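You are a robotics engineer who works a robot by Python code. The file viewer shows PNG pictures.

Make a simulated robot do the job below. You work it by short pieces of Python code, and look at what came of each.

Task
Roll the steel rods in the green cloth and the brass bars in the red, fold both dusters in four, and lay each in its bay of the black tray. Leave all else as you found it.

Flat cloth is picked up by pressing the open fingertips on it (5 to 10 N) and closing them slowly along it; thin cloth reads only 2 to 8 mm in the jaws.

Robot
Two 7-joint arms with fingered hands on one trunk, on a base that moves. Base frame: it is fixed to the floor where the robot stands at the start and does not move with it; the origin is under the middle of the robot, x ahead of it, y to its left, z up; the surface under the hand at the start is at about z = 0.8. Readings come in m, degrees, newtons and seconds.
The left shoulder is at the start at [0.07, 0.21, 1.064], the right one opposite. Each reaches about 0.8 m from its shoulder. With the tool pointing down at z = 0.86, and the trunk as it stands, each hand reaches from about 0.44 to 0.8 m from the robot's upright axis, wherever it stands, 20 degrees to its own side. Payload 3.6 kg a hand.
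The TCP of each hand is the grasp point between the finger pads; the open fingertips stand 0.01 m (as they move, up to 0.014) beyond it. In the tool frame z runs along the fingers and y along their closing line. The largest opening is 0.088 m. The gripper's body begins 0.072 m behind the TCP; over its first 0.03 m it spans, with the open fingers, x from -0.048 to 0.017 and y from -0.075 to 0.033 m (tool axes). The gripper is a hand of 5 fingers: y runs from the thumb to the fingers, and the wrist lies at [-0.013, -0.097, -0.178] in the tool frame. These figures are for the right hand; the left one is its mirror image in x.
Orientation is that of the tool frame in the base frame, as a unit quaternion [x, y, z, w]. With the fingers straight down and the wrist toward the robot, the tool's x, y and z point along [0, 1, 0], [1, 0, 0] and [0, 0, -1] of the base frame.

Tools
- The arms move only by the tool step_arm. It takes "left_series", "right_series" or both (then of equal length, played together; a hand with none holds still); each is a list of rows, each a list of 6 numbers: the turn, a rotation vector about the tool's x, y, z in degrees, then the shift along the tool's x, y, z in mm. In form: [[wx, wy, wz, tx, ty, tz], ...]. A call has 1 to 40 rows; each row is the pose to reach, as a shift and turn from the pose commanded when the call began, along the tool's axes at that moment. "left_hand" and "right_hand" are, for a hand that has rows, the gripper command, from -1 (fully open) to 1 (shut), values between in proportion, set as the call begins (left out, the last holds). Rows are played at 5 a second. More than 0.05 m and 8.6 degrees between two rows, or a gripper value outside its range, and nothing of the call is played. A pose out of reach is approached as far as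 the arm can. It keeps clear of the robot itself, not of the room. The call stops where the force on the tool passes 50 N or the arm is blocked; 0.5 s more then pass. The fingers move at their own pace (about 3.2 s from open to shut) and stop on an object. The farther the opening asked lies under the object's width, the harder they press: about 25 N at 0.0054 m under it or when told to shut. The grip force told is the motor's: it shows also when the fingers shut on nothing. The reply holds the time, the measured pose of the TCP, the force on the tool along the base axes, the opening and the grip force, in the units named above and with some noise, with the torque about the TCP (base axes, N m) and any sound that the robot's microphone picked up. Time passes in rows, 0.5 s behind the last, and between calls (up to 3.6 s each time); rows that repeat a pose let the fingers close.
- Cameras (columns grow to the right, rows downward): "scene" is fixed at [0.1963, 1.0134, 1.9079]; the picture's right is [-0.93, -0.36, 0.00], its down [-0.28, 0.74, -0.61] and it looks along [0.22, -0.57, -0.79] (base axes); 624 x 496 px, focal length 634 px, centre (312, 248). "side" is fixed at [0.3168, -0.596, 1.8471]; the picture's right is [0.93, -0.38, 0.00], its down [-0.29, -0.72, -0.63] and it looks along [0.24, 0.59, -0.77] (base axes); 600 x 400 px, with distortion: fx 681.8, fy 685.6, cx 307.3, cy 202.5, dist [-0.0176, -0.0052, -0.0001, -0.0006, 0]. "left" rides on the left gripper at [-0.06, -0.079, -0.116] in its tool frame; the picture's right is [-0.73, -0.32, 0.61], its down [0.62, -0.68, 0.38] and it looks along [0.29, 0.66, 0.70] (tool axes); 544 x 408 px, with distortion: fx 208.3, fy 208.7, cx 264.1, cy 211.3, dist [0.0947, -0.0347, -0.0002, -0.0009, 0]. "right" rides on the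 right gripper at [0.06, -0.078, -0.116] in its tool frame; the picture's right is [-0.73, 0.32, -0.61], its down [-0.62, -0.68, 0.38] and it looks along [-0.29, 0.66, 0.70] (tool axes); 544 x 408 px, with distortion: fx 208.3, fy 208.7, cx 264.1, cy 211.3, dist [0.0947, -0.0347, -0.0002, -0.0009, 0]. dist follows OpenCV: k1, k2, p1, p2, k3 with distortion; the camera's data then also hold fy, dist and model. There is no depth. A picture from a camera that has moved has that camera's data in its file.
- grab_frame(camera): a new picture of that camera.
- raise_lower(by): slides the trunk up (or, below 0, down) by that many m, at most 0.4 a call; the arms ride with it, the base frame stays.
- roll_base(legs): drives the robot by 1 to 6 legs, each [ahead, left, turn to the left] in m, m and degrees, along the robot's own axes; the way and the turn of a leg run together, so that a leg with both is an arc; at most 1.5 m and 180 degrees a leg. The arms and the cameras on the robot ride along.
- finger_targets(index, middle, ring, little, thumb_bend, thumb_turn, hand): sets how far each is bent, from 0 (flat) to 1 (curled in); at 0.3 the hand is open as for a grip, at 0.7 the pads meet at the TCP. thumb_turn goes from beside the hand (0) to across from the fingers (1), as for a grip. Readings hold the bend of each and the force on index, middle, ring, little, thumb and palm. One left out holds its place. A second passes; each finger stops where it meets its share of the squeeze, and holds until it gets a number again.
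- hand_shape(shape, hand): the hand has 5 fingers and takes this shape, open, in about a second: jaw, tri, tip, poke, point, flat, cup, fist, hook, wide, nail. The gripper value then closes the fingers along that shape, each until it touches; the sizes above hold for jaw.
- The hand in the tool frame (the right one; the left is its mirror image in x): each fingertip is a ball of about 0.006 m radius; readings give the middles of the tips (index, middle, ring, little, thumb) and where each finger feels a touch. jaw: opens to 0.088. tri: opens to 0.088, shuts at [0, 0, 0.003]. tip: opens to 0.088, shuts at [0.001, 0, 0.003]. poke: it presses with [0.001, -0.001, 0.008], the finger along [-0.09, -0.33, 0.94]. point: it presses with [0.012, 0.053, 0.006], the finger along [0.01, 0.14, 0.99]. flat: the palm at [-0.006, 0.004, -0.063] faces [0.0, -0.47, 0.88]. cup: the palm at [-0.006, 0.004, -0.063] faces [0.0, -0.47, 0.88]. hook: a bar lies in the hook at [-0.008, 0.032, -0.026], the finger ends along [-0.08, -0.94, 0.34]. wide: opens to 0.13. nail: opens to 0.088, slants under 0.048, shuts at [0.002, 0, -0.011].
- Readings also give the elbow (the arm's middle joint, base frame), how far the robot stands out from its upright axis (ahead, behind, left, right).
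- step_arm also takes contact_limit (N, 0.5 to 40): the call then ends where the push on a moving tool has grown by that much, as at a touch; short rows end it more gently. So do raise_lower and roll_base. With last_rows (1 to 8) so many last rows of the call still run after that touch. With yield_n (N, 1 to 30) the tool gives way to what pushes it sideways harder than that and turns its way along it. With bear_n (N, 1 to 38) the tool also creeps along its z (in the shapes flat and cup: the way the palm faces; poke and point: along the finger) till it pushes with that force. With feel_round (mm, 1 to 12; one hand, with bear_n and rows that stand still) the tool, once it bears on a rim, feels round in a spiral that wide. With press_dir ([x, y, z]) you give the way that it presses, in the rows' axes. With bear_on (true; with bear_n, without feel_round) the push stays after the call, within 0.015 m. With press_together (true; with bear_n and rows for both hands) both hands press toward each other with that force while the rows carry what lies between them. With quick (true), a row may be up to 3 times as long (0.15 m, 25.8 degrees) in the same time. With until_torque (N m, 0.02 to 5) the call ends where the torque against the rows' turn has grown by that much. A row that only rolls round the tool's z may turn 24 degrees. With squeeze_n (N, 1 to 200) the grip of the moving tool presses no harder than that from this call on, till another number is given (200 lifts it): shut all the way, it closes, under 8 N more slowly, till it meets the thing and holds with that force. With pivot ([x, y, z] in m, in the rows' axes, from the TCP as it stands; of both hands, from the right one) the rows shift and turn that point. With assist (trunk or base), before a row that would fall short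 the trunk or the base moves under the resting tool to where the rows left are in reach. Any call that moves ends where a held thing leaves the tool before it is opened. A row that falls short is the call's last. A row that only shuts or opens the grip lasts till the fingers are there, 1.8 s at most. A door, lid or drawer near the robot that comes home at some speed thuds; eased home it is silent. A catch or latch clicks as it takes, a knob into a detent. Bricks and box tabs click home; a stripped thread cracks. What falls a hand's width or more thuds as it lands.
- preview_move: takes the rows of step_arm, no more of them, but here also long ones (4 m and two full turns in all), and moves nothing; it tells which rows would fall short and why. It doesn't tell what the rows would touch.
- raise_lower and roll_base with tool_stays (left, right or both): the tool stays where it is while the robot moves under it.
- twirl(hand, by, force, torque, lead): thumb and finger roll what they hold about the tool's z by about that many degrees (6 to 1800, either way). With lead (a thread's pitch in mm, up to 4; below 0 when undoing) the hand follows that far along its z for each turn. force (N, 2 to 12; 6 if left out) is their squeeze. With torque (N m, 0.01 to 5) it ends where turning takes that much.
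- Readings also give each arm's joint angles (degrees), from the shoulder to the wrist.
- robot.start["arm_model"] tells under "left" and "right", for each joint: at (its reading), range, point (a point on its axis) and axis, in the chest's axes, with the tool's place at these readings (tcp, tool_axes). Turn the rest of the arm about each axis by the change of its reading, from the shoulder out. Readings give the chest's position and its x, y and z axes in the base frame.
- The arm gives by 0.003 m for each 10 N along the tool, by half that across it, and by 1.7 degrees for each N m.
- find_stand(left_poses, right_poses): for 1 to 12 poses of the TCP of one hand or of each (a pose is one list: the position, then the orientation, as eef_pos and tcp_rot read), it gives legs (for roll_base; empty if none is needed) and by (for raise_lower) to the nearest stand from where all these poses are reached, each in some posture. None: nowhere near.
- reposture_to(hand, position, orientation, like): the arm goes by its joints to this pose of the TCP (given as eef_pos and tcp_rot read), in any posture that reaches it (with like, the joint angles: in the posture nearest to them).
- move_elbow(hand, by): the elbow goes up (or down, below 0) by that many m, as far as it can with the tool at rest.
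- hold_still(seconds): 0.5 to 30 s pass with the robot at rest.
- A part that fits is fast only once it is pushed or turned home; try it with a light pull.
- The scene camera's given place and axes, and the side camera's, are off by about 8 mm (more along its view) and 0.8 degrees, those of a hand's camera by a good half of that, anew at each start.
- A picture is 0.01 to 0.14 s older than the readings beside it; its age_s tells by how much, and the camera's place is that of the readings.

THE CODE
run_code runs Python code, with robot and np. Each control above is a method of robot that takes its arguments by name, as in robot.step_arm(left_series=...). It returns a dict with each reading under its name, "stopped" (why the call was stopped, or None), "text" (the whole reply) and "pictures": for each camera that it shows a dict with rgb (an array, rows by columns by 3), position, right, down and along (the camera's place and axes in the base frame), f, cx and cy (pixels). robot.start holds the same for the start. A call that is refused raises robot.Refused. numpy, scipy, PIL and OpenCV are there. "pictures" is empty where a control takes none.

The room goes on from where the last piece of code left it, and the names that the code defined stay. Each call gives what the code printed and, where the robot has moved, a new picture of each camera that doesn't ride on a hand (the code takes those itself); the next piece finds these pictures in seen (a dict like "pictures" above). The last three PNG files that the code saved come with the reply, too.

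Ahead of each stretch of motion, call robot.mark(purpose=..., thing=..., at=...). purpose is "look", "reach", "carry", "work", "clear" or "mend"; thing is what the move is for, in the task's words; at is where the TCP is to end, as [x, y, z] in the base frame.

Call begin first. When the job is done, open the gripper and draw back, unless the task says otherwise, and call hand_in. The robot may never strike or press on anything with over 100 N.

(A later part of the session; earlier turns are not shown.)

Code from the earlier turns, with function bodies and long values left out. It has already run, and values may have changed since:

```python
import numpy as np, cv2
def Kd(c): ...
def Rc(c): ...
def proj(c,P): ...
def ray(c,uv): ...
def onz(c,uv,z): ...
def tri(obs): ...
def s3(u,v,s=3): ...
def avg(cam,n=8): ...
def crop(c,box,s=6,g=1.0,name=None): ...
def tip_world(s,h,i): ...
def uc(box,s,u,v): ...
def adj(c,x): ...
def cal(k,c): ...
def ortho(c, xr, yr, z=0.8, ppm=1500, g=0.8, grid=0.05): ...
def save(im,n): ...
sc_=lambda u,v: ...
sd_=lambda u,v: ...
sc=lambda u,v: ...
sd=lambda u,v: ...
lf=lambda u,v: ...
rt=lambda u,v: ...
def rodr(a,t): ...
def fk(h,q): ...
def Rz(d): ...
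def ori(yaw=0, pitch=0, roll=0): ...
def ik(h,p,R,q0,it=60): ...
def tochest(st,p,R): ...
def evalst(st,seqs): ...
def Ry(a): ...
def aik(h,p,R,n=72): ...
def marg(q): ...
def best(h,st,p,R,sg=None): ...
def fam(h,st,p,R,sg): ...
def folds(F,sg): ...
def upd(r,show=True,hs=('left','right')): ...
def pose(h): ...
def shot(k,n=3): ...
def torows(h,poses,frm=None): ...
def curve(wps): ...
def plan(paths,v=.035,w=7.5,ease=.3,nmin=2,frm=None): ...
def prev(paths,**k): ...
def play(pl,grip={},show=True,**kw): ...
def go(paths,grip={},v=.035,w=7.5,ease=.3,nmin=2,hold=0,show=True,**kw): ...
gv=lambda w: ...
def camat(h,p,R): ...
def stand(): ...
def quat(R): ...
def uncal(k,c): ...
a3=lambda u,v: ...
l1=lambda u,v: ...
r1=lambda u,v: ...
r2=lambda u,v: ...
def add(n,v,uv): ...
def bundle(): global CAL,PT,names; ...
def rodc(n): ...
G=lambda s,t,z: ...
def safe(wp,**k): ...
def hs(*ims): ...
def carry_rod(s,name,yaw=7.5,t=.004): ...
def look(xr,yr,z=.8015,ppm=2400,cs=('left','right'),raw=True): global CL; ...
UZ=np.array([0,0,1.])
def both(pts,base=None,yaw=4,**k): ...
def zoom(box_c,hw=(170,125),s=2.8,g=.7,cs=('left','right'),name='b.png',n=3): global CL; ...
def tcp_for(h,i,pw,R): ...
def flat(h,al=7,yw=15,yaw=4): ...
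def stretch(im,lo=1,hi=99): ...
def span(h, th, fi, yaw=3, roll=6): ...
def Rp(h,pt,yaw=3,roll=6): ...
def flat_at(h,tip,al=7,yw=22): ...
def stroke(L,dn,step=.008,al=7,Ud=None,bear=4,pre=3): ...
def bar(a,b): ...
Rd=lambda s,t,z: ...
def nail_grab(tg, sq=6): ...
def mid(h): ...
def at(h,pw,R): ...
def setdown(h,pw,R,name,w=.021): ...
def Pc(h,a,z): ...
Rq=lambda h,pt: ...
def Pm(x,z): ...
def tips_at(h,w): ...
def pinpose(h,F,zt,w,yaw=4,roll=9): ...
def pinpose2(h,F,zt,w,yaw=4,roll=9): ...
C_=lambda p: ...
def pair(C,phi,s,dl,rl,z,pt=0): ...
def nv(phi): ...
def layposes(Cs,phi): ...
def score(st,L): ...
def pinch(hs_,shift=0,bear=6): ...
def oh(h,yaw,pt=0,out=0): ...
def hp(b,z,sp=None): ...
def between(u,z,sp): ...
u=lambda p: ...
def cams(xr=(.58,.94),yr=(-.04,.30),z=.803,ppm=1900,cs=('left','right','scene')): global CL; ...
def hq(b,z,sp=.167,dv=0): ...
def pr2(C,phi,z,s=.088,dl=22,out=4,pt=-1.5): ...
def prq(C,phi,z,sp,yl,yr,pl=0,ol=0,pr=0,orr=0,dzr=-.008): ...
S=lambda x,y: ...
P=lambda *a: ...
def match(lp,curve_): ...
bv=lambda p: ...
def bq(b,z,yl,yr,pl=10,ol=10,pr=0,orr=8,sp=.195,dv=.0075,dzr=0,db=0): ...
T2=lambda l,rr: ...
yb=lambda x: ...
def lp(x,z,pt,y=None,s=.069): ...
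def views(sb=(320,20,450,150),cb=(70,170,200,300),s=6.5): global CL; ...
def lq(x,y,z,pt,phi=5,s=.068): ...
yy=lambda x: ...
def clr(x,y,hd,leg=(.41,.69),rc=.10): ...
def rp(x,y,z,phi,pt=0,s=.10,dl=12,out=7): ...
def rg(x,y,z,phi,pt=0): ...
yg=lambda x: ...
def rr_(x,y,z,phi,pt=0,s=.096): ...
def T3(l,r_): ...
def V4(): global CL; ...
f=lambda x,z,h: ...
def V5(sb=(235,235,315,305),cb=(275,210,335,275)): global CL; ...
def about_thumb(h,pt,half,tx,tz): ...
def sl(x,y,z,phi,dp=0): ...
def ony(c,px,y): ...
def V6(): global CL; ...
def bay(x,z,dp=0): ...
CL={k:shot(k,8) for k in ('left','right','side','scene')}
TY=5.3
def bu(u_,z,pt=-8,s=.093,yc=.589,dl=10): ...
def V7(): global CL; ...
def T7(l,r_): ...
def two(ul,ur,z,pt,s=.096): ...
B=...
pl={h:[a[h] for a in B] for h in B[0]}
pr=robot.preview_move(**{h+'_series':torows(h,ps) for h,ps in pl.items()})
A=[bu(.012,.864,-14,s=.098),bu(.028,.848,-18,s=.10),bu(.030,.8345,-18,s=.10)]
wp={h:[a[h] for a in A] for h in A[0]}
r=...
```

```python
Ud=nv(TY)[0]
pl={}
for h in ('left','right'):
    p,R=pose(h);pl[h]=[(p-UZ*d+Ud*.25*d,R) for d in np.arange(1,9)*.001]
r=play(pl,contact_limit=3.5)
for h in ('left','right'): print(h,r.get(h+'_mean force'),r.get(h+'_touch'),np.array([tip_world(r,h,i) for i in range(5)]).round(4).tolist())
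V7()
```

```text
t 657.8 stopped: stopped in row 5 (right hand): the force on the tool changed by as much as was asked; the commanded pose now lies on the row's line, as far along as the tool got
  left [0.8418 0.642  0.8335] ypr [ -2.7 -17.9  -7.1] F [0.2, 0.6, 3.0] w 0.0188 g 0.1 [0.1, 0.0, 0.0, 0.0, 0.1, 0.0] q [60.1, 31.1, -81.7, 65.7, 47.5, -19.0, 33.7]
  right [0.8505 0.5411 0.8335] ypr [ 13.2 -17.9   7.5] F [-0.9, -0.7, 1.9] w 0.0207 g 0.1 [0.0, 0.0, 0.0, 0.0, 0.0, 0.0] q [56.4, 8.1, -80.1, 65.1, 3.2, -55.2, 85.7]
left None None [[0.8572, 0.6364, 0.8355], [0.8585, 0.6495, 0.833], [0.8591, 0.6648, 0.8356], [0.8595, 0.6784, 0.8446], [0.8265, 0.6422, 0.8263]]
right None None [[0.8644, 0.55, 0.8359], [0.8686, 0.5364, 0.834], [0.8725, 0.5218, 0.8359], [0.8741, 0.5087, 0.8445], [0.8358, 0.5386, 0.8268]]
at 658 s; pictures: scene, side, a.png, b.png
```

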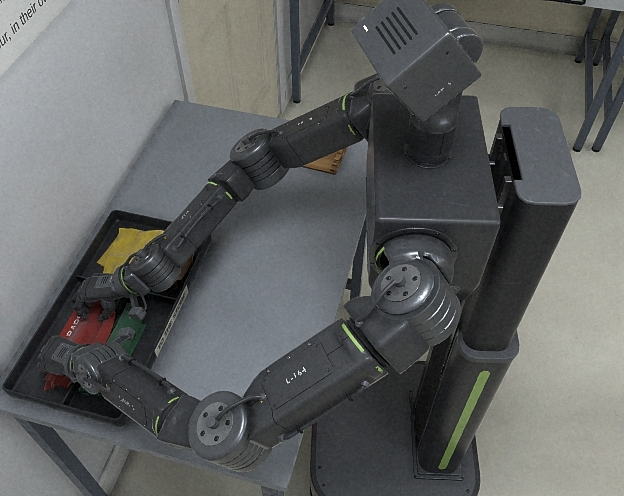

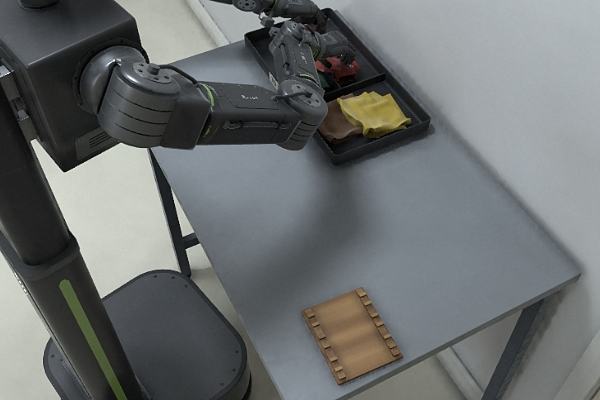

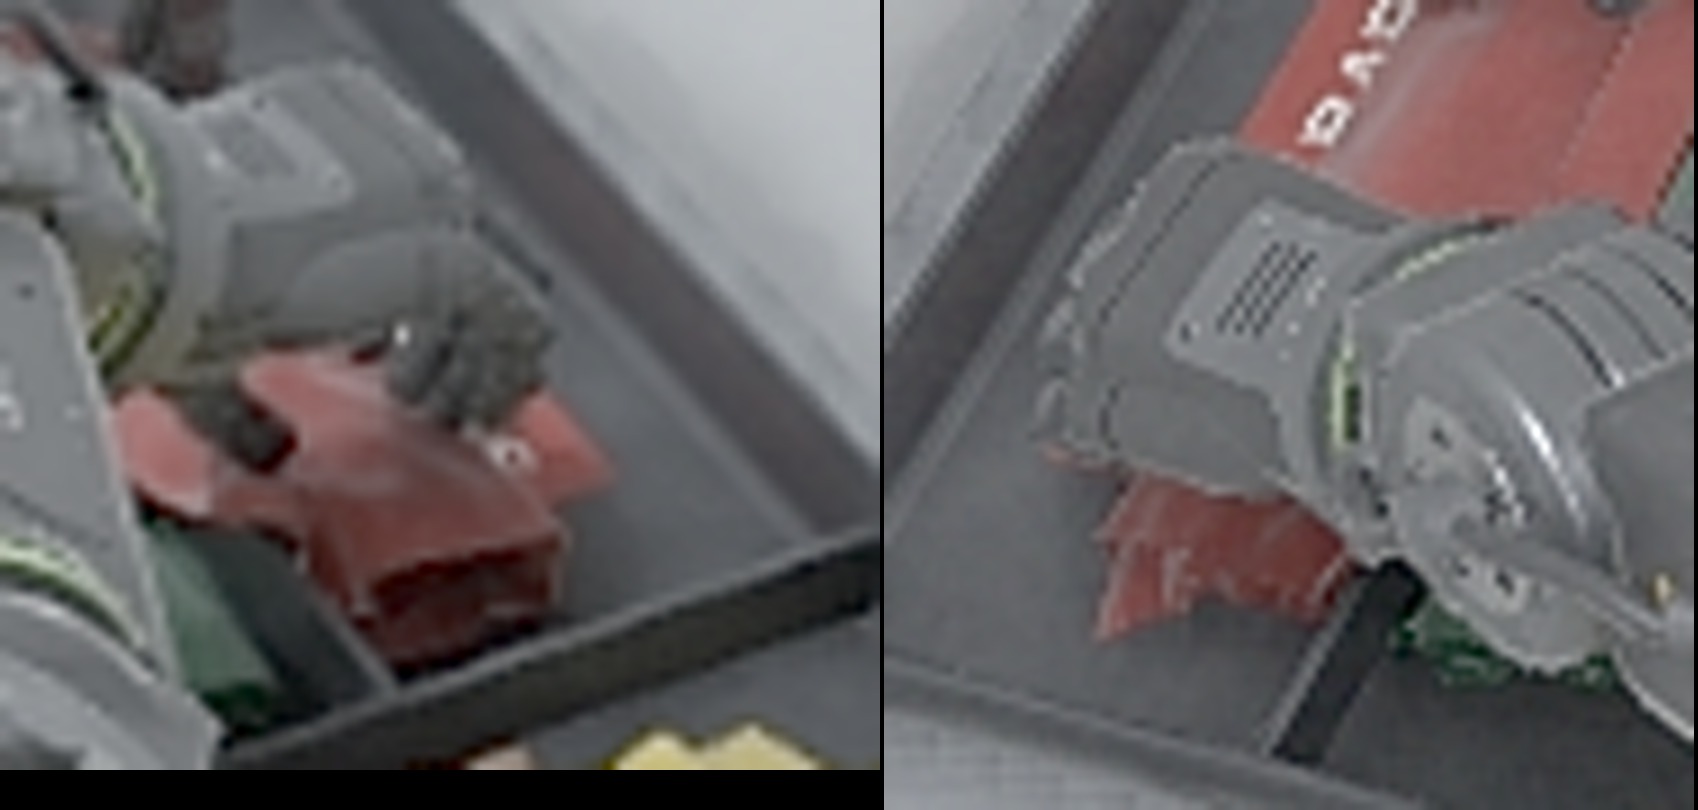

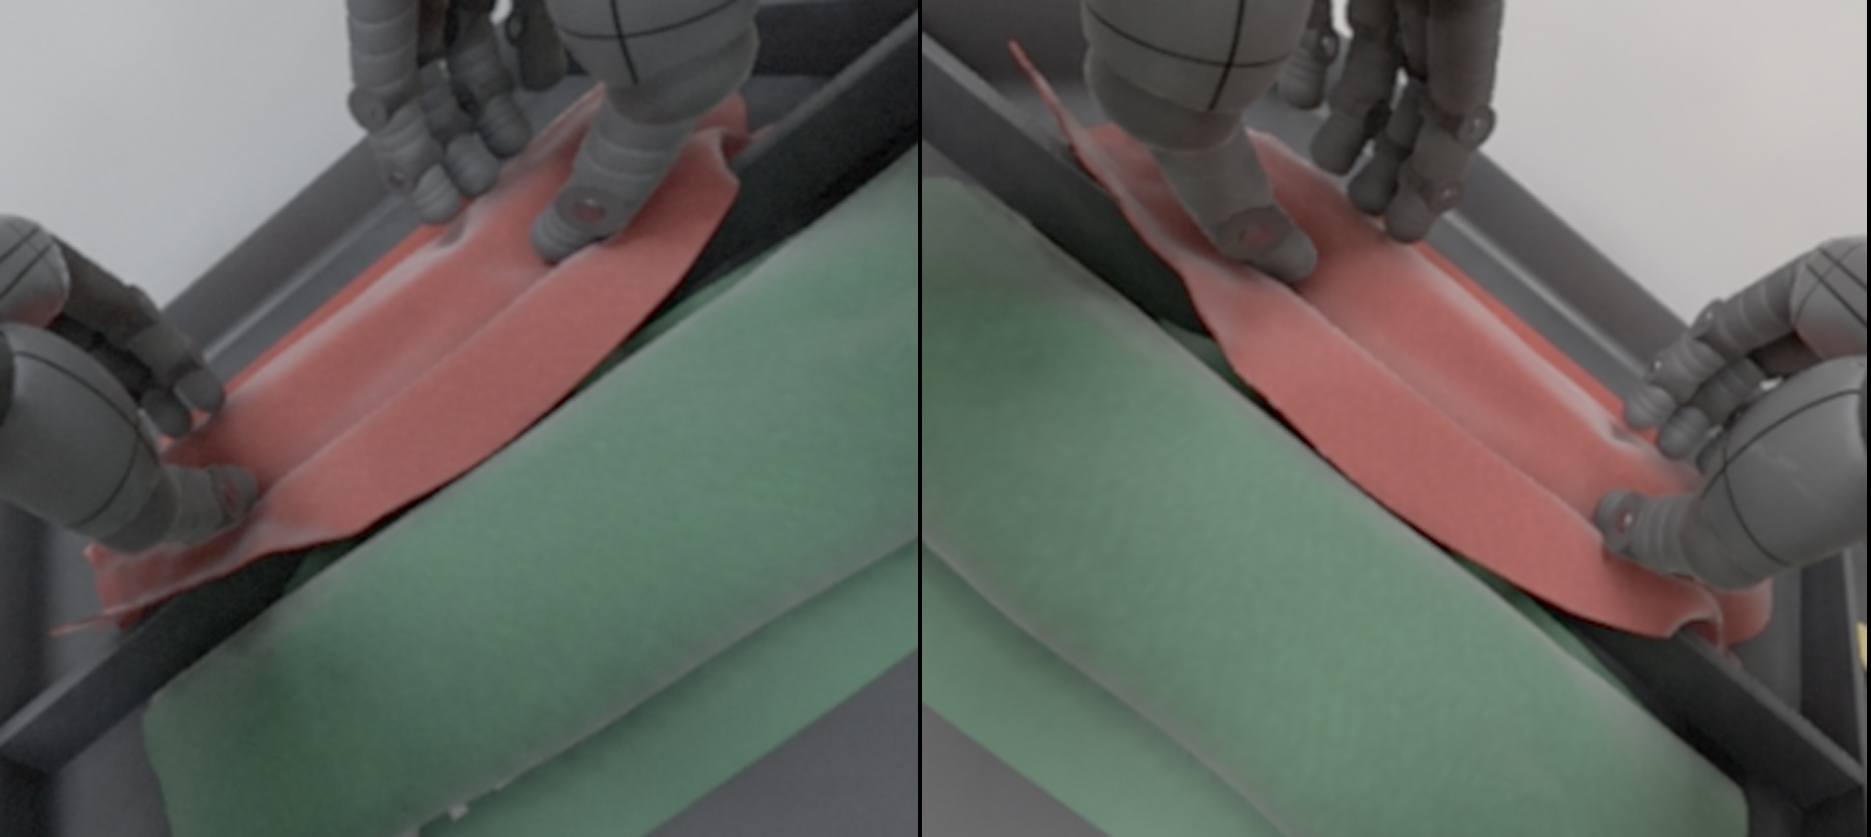

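```python
robot.mark(purpose='work',thing='red roll with the brass bars',at=[.864,.593,.833])
pl={}
for h in ('left','right'):
    p,R=pose(h);pl[h]=[(p-UZ*.001+Ud*d,R) for d in [0,.001,.004,.008,.012,.016,.018,.018,.018]]
r=play(pl,bear_n=4)
for h in ('left','right'): print(h,r.get(h+'_mean force'),r.get(h+'_touch'),np.array([tip_world(r,h,i) for i in range(5)]).round(4).tolist())
V7()
```

```text
t 660.3 stopped: None
  left [0.8596 0.6441 0.8327] ypr [ -2.7 -17.9  -7.1] F [-0.4, 0.1, 0.6] w 0.019 g 0.1 [0.1, 0.1, 0.1, 0.0, 0.1, 0.1] q [63.2, 27.5, -86.0, 58.5, 56.5, -15.9, 27.8]
  right [0.8681 0.5427 0.8332] ypr [ 13.3 -17.8   7.4] F [-2.7, -1.3, 1.4] w 0.0204 g 0.1 [0.1, 0.0, 0.0, 0.0, 0.0, 0.0] q [57.4, 6.3, -79.4, 59.4, 4.3, -51.6, 84.1]
left [-0.4, -0.01, 0.86] None [[0.875, 0.6385, 0.8347], [0.8763, 0.6516, 0.8322], [0.8769, 0.6669, 0.8348], [0.8773, 0.6805, 0.8438], [0.8439, 0.6449, 0.8259]]
right [-2.0, -0.88, 0.8] None [[0.882, 0.5516, 0.8356], [0.8862, 0.538, 0.8337], [0.8901, 0.5234, 0.8356], [0.8917, 0.5103, 0.8442], [0.8532, 0.5392, 0.8246]]
at 660 s; pictures: scene, side, a.png, b.png
```

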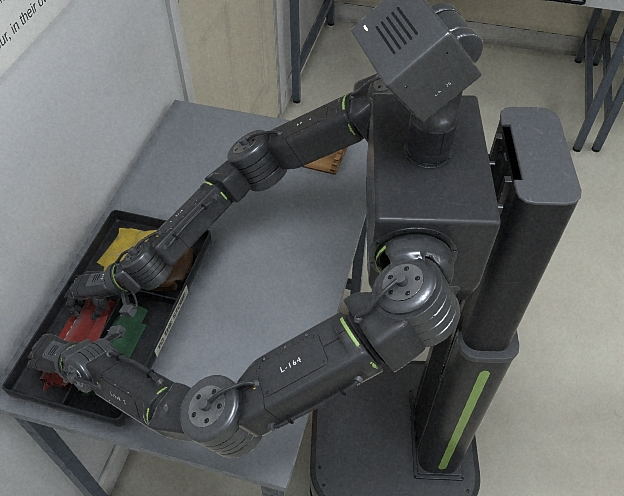

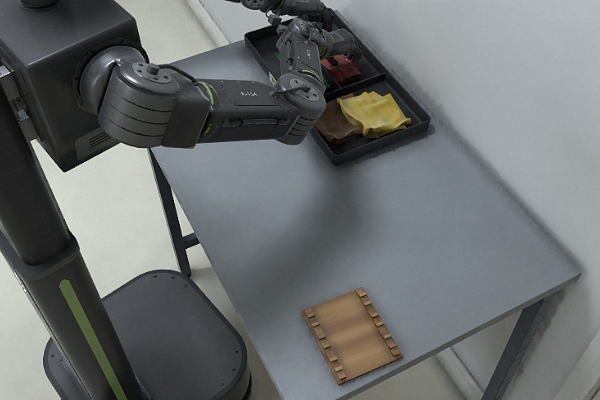

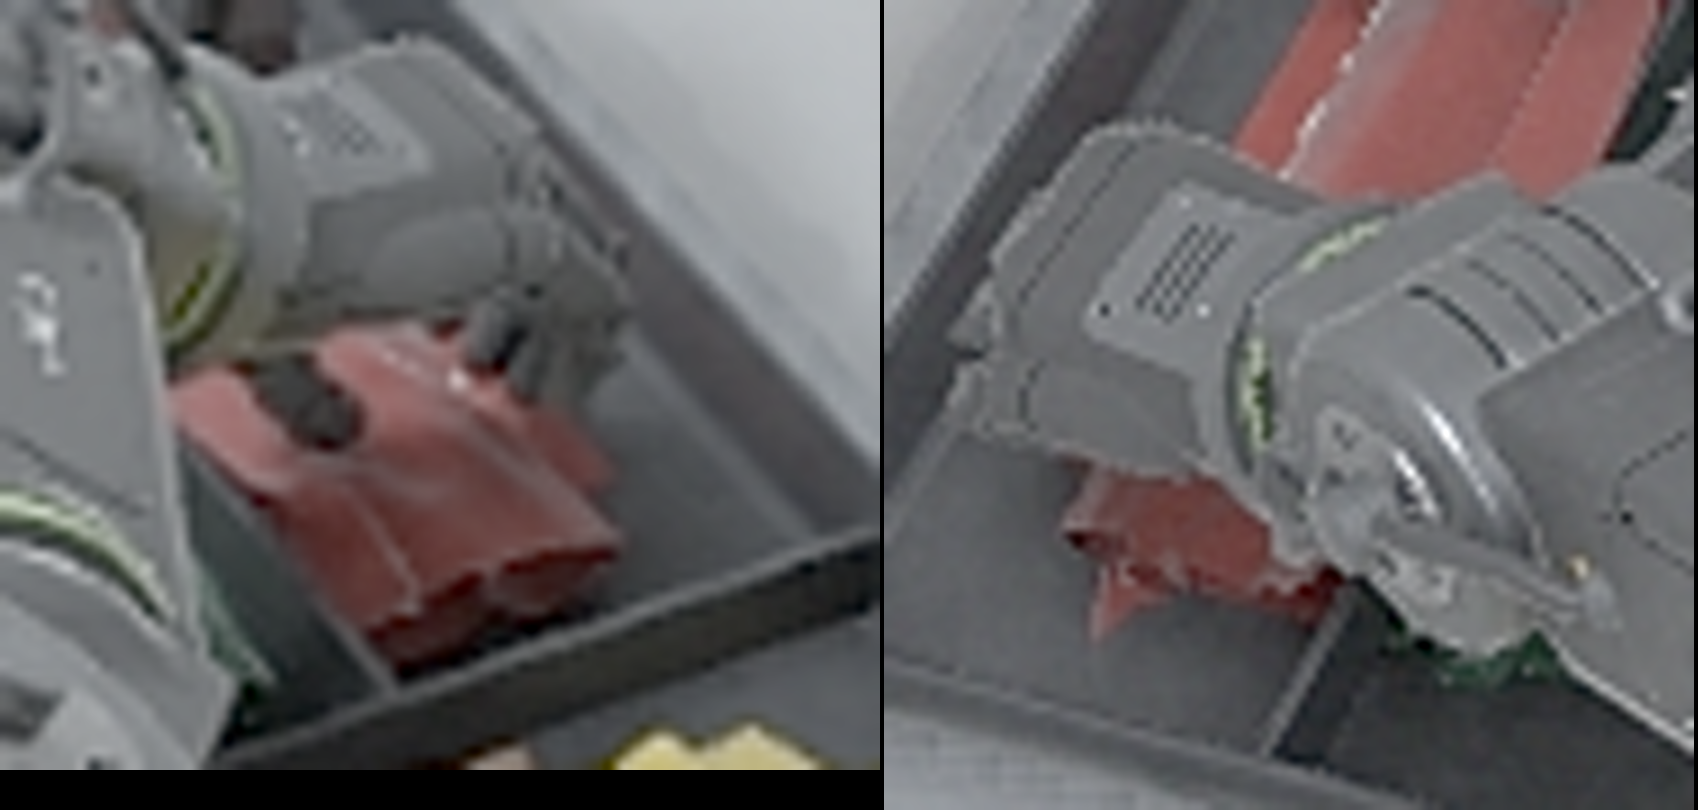

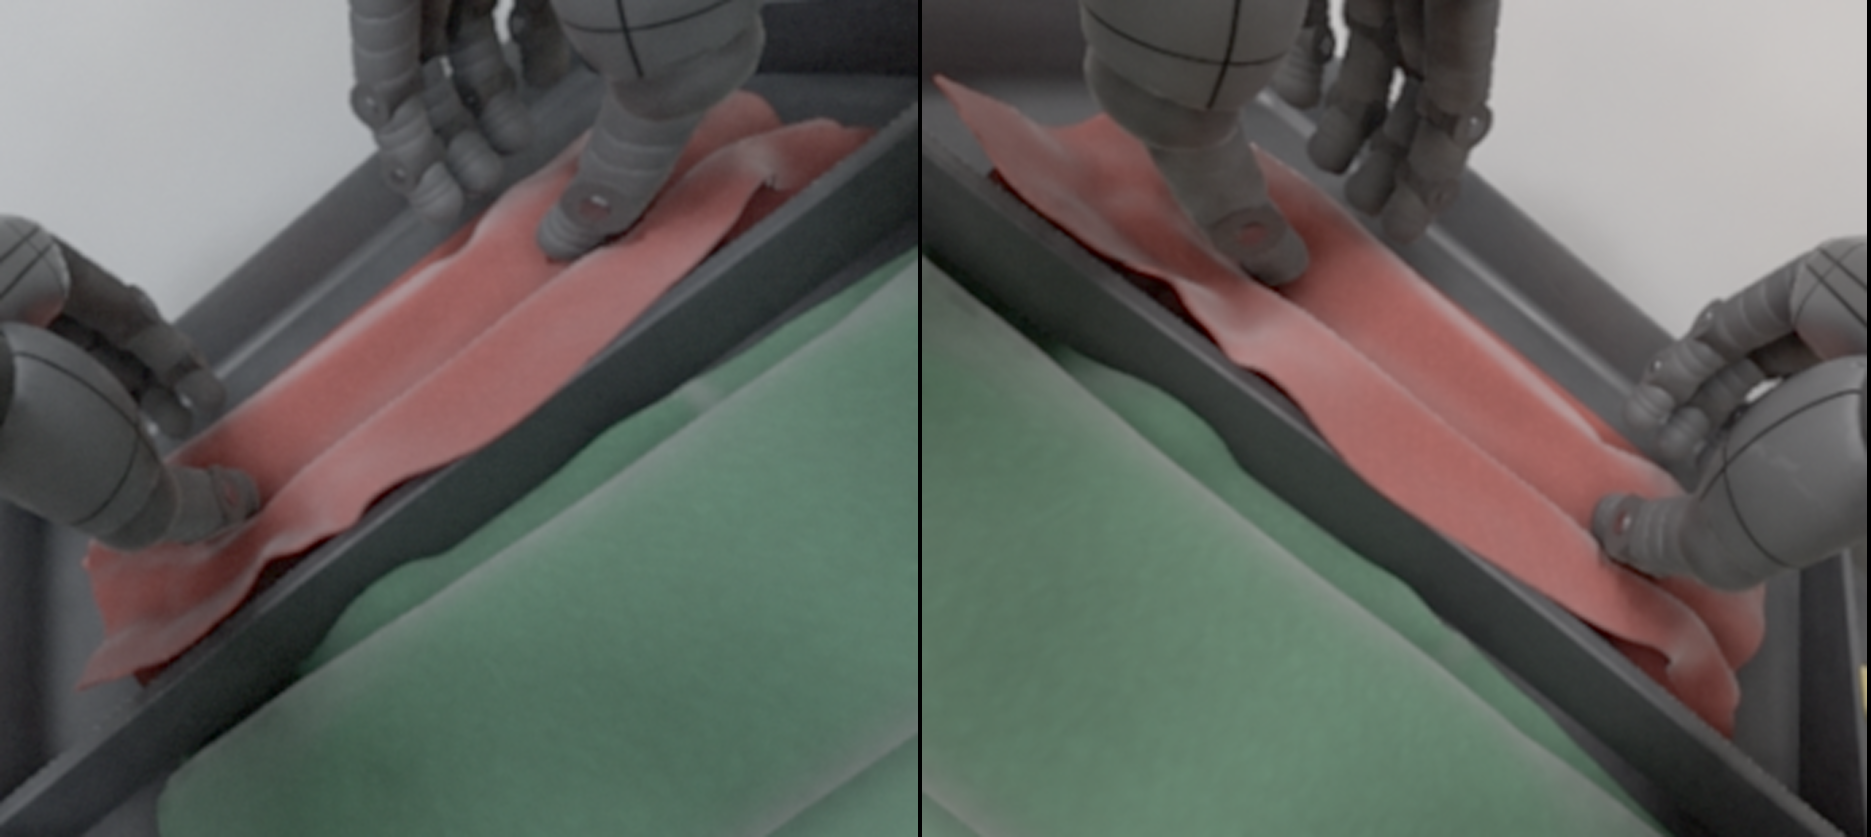

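```python
st=stand()
for u_,z,pt in ((.056,.828,3),(.056,.828,0),(.095,.823,-8),(.095,.823,-3)):
    T=bu(u_,z,pt,s=.1)
    for dz in (st[3],.08,.05):
        print(u_,z,pt,round(dz,2),[(fam(h,st[:3]+(dz,),*T[h],-1)[:2]) for h in T])
save(hs(*[ortho(CL[k],(.78,.95),(.45,.73),z=.815,ppm=3300,grid=.02) for k in ('side','scene')]),'a.png')
save(hs(*[ortho(CL[k],(.78,.95),(.45,.73),z=.825,ppm=3300,grid=.02) for k in ('left','right')]),'b.png')
```

```text
0.056 0.828 3 0.14 [(-99, None), (17, array([ 69.,  -6., -87.,  28.,  53., -45.,  52.]))]
0.056 0.828 3 0.08 [(35, array([ 76.,  16., -88.,  38.,  92., -44.,  -2.])), (23, array([ 74.,   1., -87.,  43.,  53., -54.,  57.]))]
0.056 0.828 3 0.05 [(39, array([  84.,   17., -104.,   42.,  105.,  -41.,    0.])), (25, array([ 80.,   2., -94.,  47.,  61., -54.,  60.]))]
0.056 0.828 0 0.14 [(25, array([ 58.,   4., -29.,  28.,  44., -49., -19.])), (20, array([ 68.,  -3., -88.,  35.,  47., -45.,  59.]))]
0.056 0.828 0 0.08 [(41, array([ 78.,  19., -97.,  43.,  96., -38.,   2.])), (25, array([ 74.,   3., -88.,  48.,  48., -53.,  63.]))]
0.056 0.828 0 0.05 [(42, array([  85.,   20., -105.,   48.,  102.,  -37.,    4.])), (27, array([ 80.,   4., -94.,  51.,  55., -54.,  65.]))]
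0.095 0.823 -8 0.14 [(-99, None), (-99, None)]
0.095 0.823 -8 0.08 [(21, array([ 63.,  -1.,  -6.,  24.,  30., -47., -27.])), (21, array([ 72.,  -2., -87.,  36.,  41., -44.,  63.]))]
0.095 0.823 -8 0.05 [(31, array([ 65.,   9., -43.,  33.,  57., -47., -12.])), (23, array([ 75.,   1., -87.,  42.,  42., -48.,  64.]))]
0.095 0.823 -3 0.14 [(-99, None), (-99, None)]
0.095 0.823 -3 0.08 [(-99, None), (15, array([ 75.,  -7., -93.,  24.,  59., -42.,  51.]))]
0.095 0.823 -3 0.05 [(-99, None), (19, array([ 78.,  -3., -93.,  33.,  58., -46.,  55.]))]
at 660 s; pictures: a.png, b.png
```

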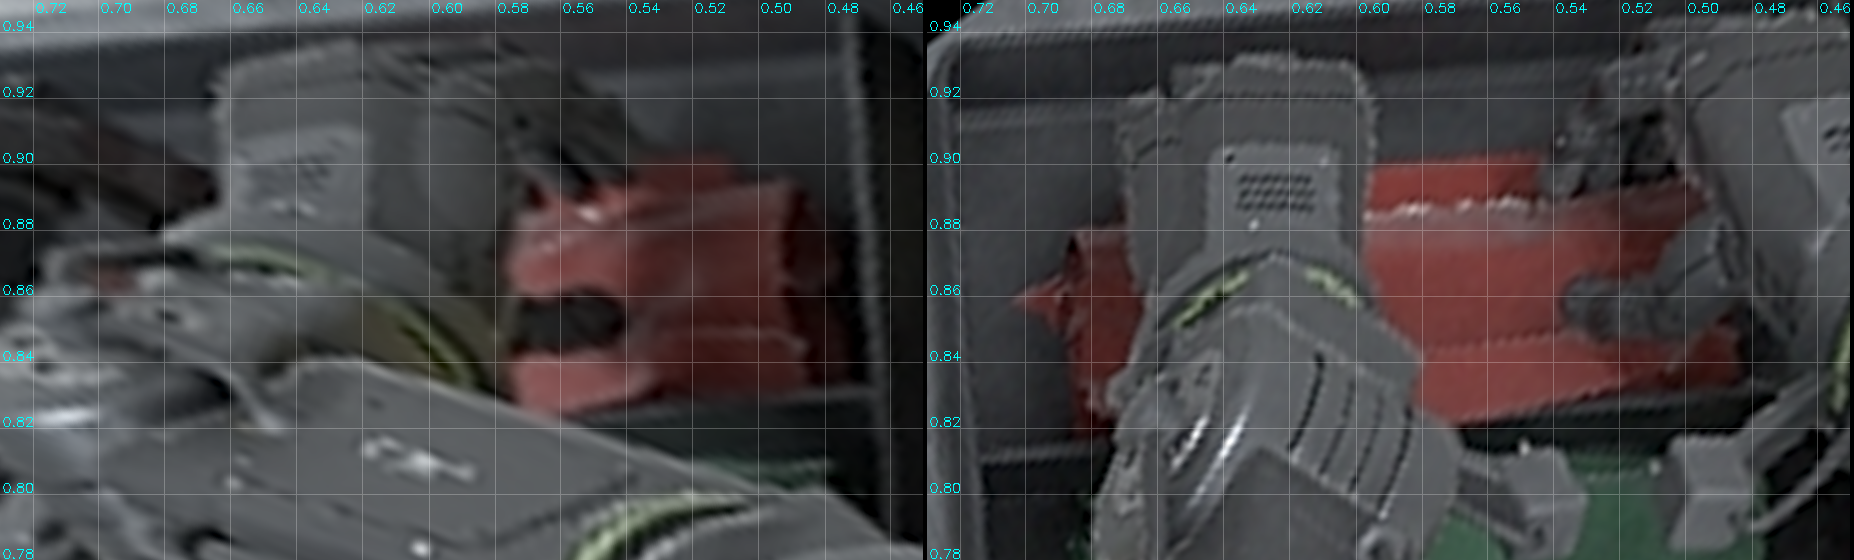

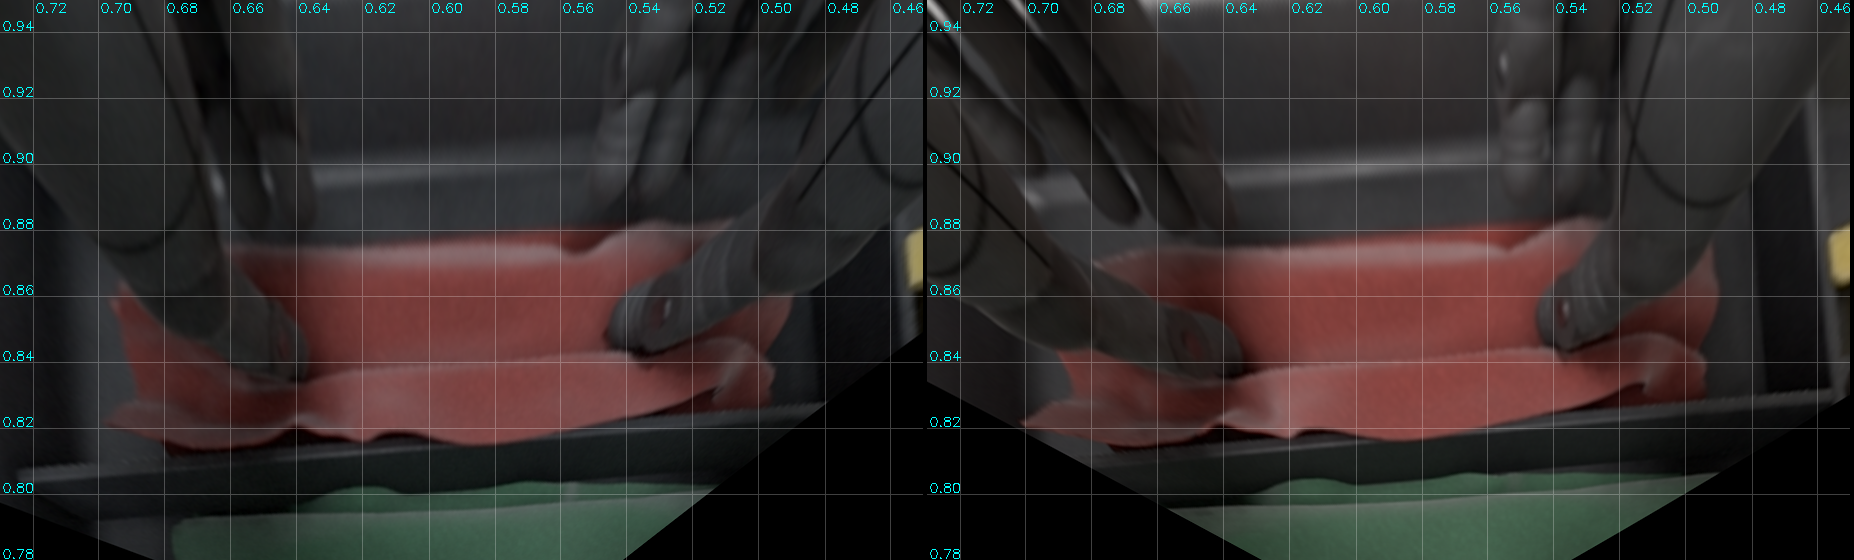

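```python
robot.mark(purpose='reach',thing='front fold of the red roll',at=[.871,.594,.827])
A=[bu(.050,.836,-13,s=.10)]
r=go({h:[a[h] for a in A] for h in A[0]},{'left':gv(.031),'right':gv(.031)},v=.006,w=3,show=False)
r=upd(robot.raise_lower(by=-.085,tool_stays='both'))
print(stand())
A=[bu(.057,.835,-2,s=.10),bu(.057,.8265,5,s=.10)]
wp={h:[a[h] for a in A] for h in A[0]}
end=bu(.09,.823,-10,s=.10)
if safe({h:wp[h]+[end[h]] for h in wp},v=.006,w=3):
    r=go(wp,v=.006,w=3,hold=2,contact_limit=5)
    for h in ('left','right'): print(h,r.get(h+'_mean force'),np.array([tip_world(r,h,i) for i in range(5)]).round(4).tolist())
V7()
```

```text
t 663.2 stopped: None
  left [0.86   0.6427 0.8363] ypr [ -3.1 -13.   -7.2] F [-0.5, -0.1, 0.0] w 0.0297 g 0.2 [0.1, 0.0, 0.1, 0.0, 0.1, 0.0] q [75.5, 31.8, -89.9, 68.3, 66.7, -29.0, 27.5]
  right [0.8703 0.5439 0.8358] ypr [ 13.7 -13.1   7.2] F [-1.4, -0.6, -0.2] w 0.0308 g 0.0 [0.1, 0.0, 0.0, 0.0, 0.1, 0.1] q [65.3, 9.4, -75.2, 68.8, 19.5, -62.3, 73.2]
(0.233, 0.3161, 17.9, 0.055199999999999916)
t 665.7 stopped: None
  left [0.8676 0.6441 0.8255] ypr [-5.4  4.9 -6.9] F [-0.4, -0.1, 0.7] w 0.0297 g 0.0 [0.1, 0.1, 0.0, 0.0, 0.0, 0.0] q [78.1, 17.1, -86.7, 41.5, 88.8, -48.9, 1.2]
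  right [0.8764 0.5443 0.8264] ypr [15.7  4.9  6.7] F [-0.9, -0.1, 0.5] w 0.0308 g 0.0 [0.0, 0.0, 0.0, 0.0, 0.0, 0.0] q [70.0, 1.0, -69.3, 46.9, 41.8, -63.7, 51.5]
left [-0.25, 0.15, 0.27] [[0.8883, 0.637, 0.8202], [0.8889, 0.6505, 0.8185], [0.8903, 0.6655, 0.821], [0.8953, 0.6785, 0.8297], [0.8457, 0.6459, 0.8252]]
right [-0.91, -0.2, 0.49] [[0.8959, 0.5547, 0.8218], [0.8995, 0.542, 0.8205], [0.9035, 0.5284, 0.8216], [0.9085, 0.5143, 0.8319], [0.8549, 0.5391, 0.8252]]
at 666 s; pictures: scene, side, a.png, b.png
```

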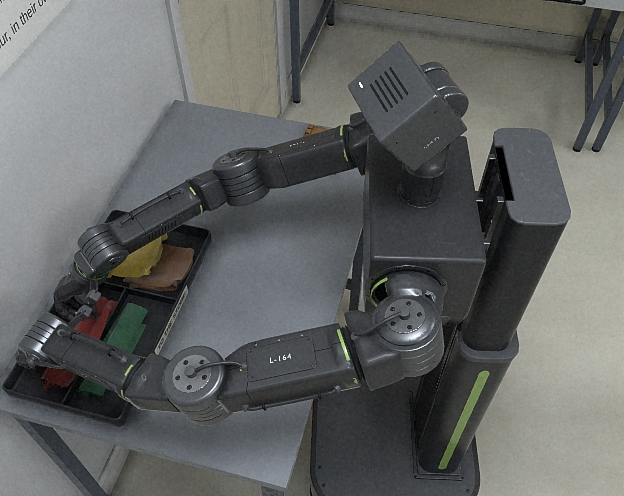

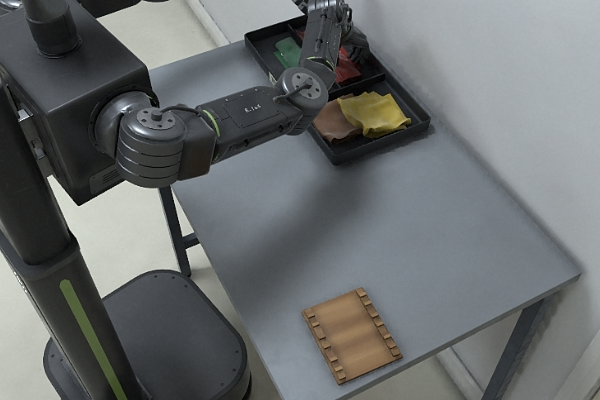

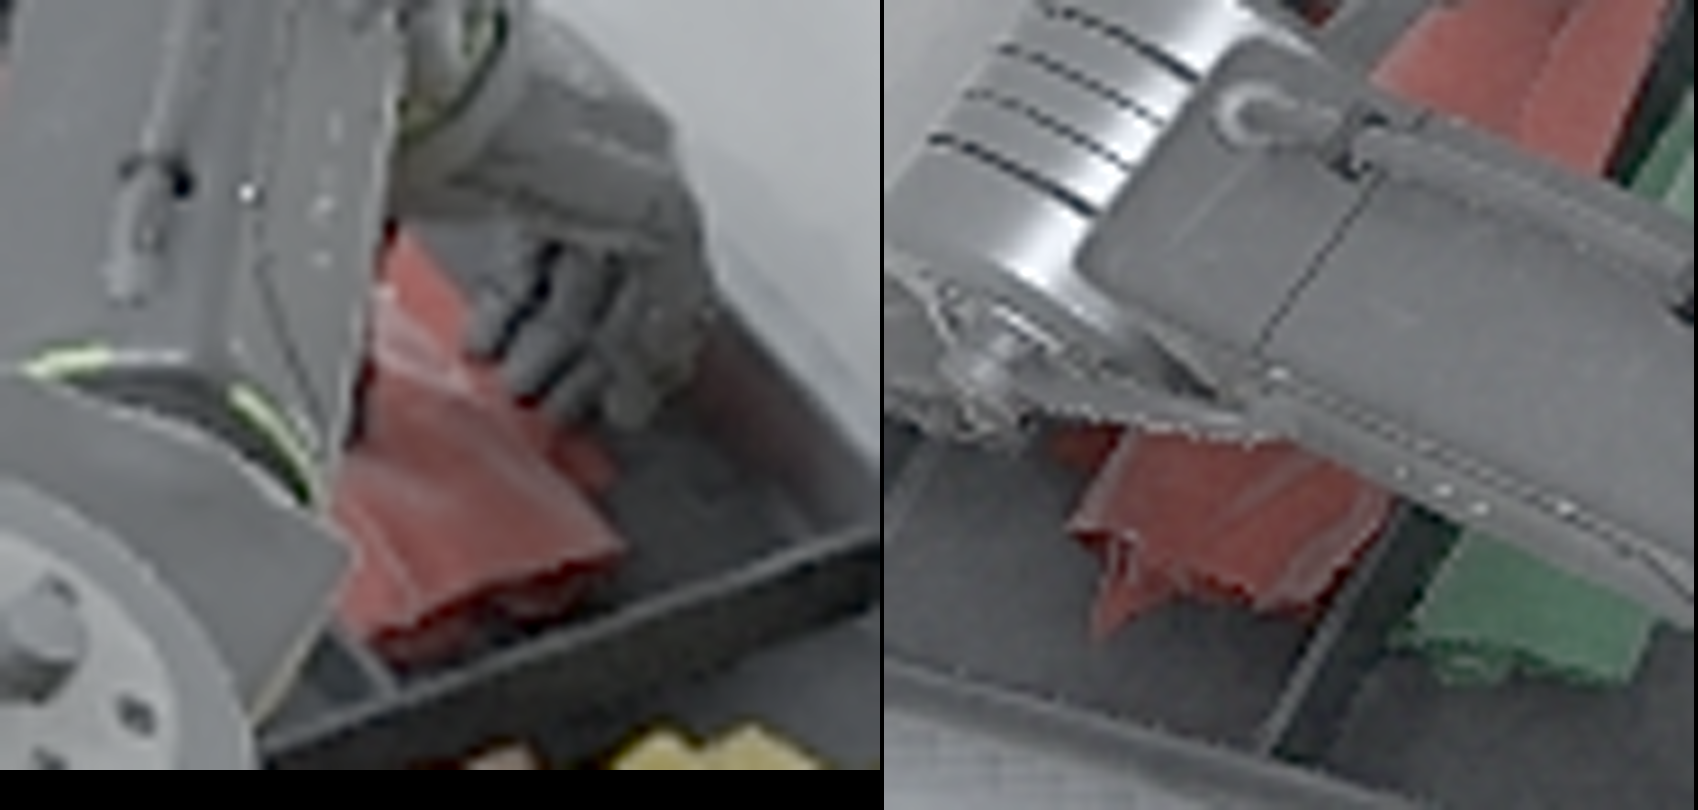

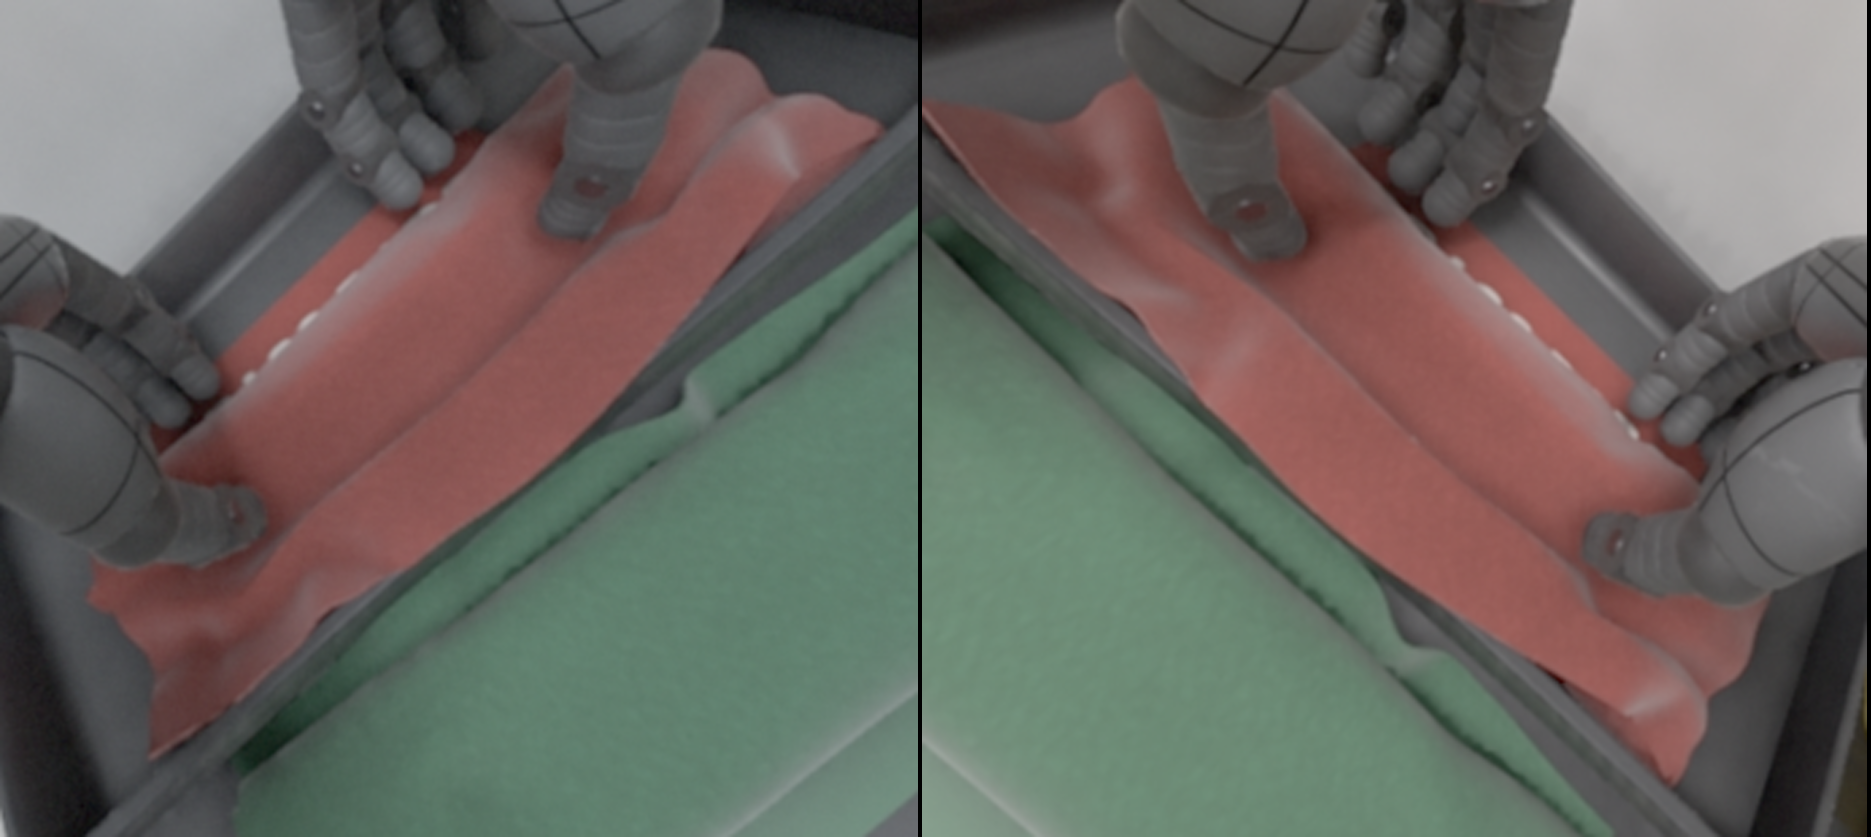

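```python
A=[bu(.058,.8255,5,s=.10),bu(.059,.825,5,s=.10),bu(.060,.8245,5,s=.10),bu(.061,.8235,5,s=.10)]+[bu(.0615,.823,5,s=.10)]*5
r=play({h:[a[h] for a in A] for h in A[0]},{'left':1,'right':1},squeeze_n=14)
for h in ('left','right'): print(h,r.get(h+'_mean force'),np.array([tip_world(r,h,i) for i in range(5)]).round(4).tolist())
V7()
```

```text
t 668.1 stopped: None
  left [0.8721 0.6432 0.8261] ypr [-5.5  5.3 -7.2] F [1.2, -1.5, 5.6] w 0.0 g 13.7 [0.0, 0.0, 0.1, 0.0, 0.0, 0.0] q [78.0, 14.1, -85.4, 35.6, 90.5, -49.9, -2.8]
  right [0.8811 0.5451 0.8267] ypr [15.8  4.9  7.2] F [-0.5, 0.3, 7.3] w 0.0 g 14.2 [0.1, 0.0, 0.0, 0.1, 0.0, 0.0] q [70.4, -0.2, -68.6, 43.5, 42.6, -62.0, 49.6]
left [1.2, -0.76, 5.94] [[0.8741, 0.6393, 0.823], [0.8744, 0.6517, 0.8221], [0.8719, 0.6661, 0.8239], [0.8763, 0.6802, 0.8317], [0.8623, 0.6438, 0.8247]]
right [-0.41, 0.6, 7.98] [[0.8821, 0.55, 0.8246], [0.8836, 0.5375, 0.8229], [0.8856, 0.5227, 0.8242], [0.8914, 0.5091, 0.8315], [0.8709, 0.5435, 0.825]]
at 668 s; pictures: scene, side, a.png, b.png
```

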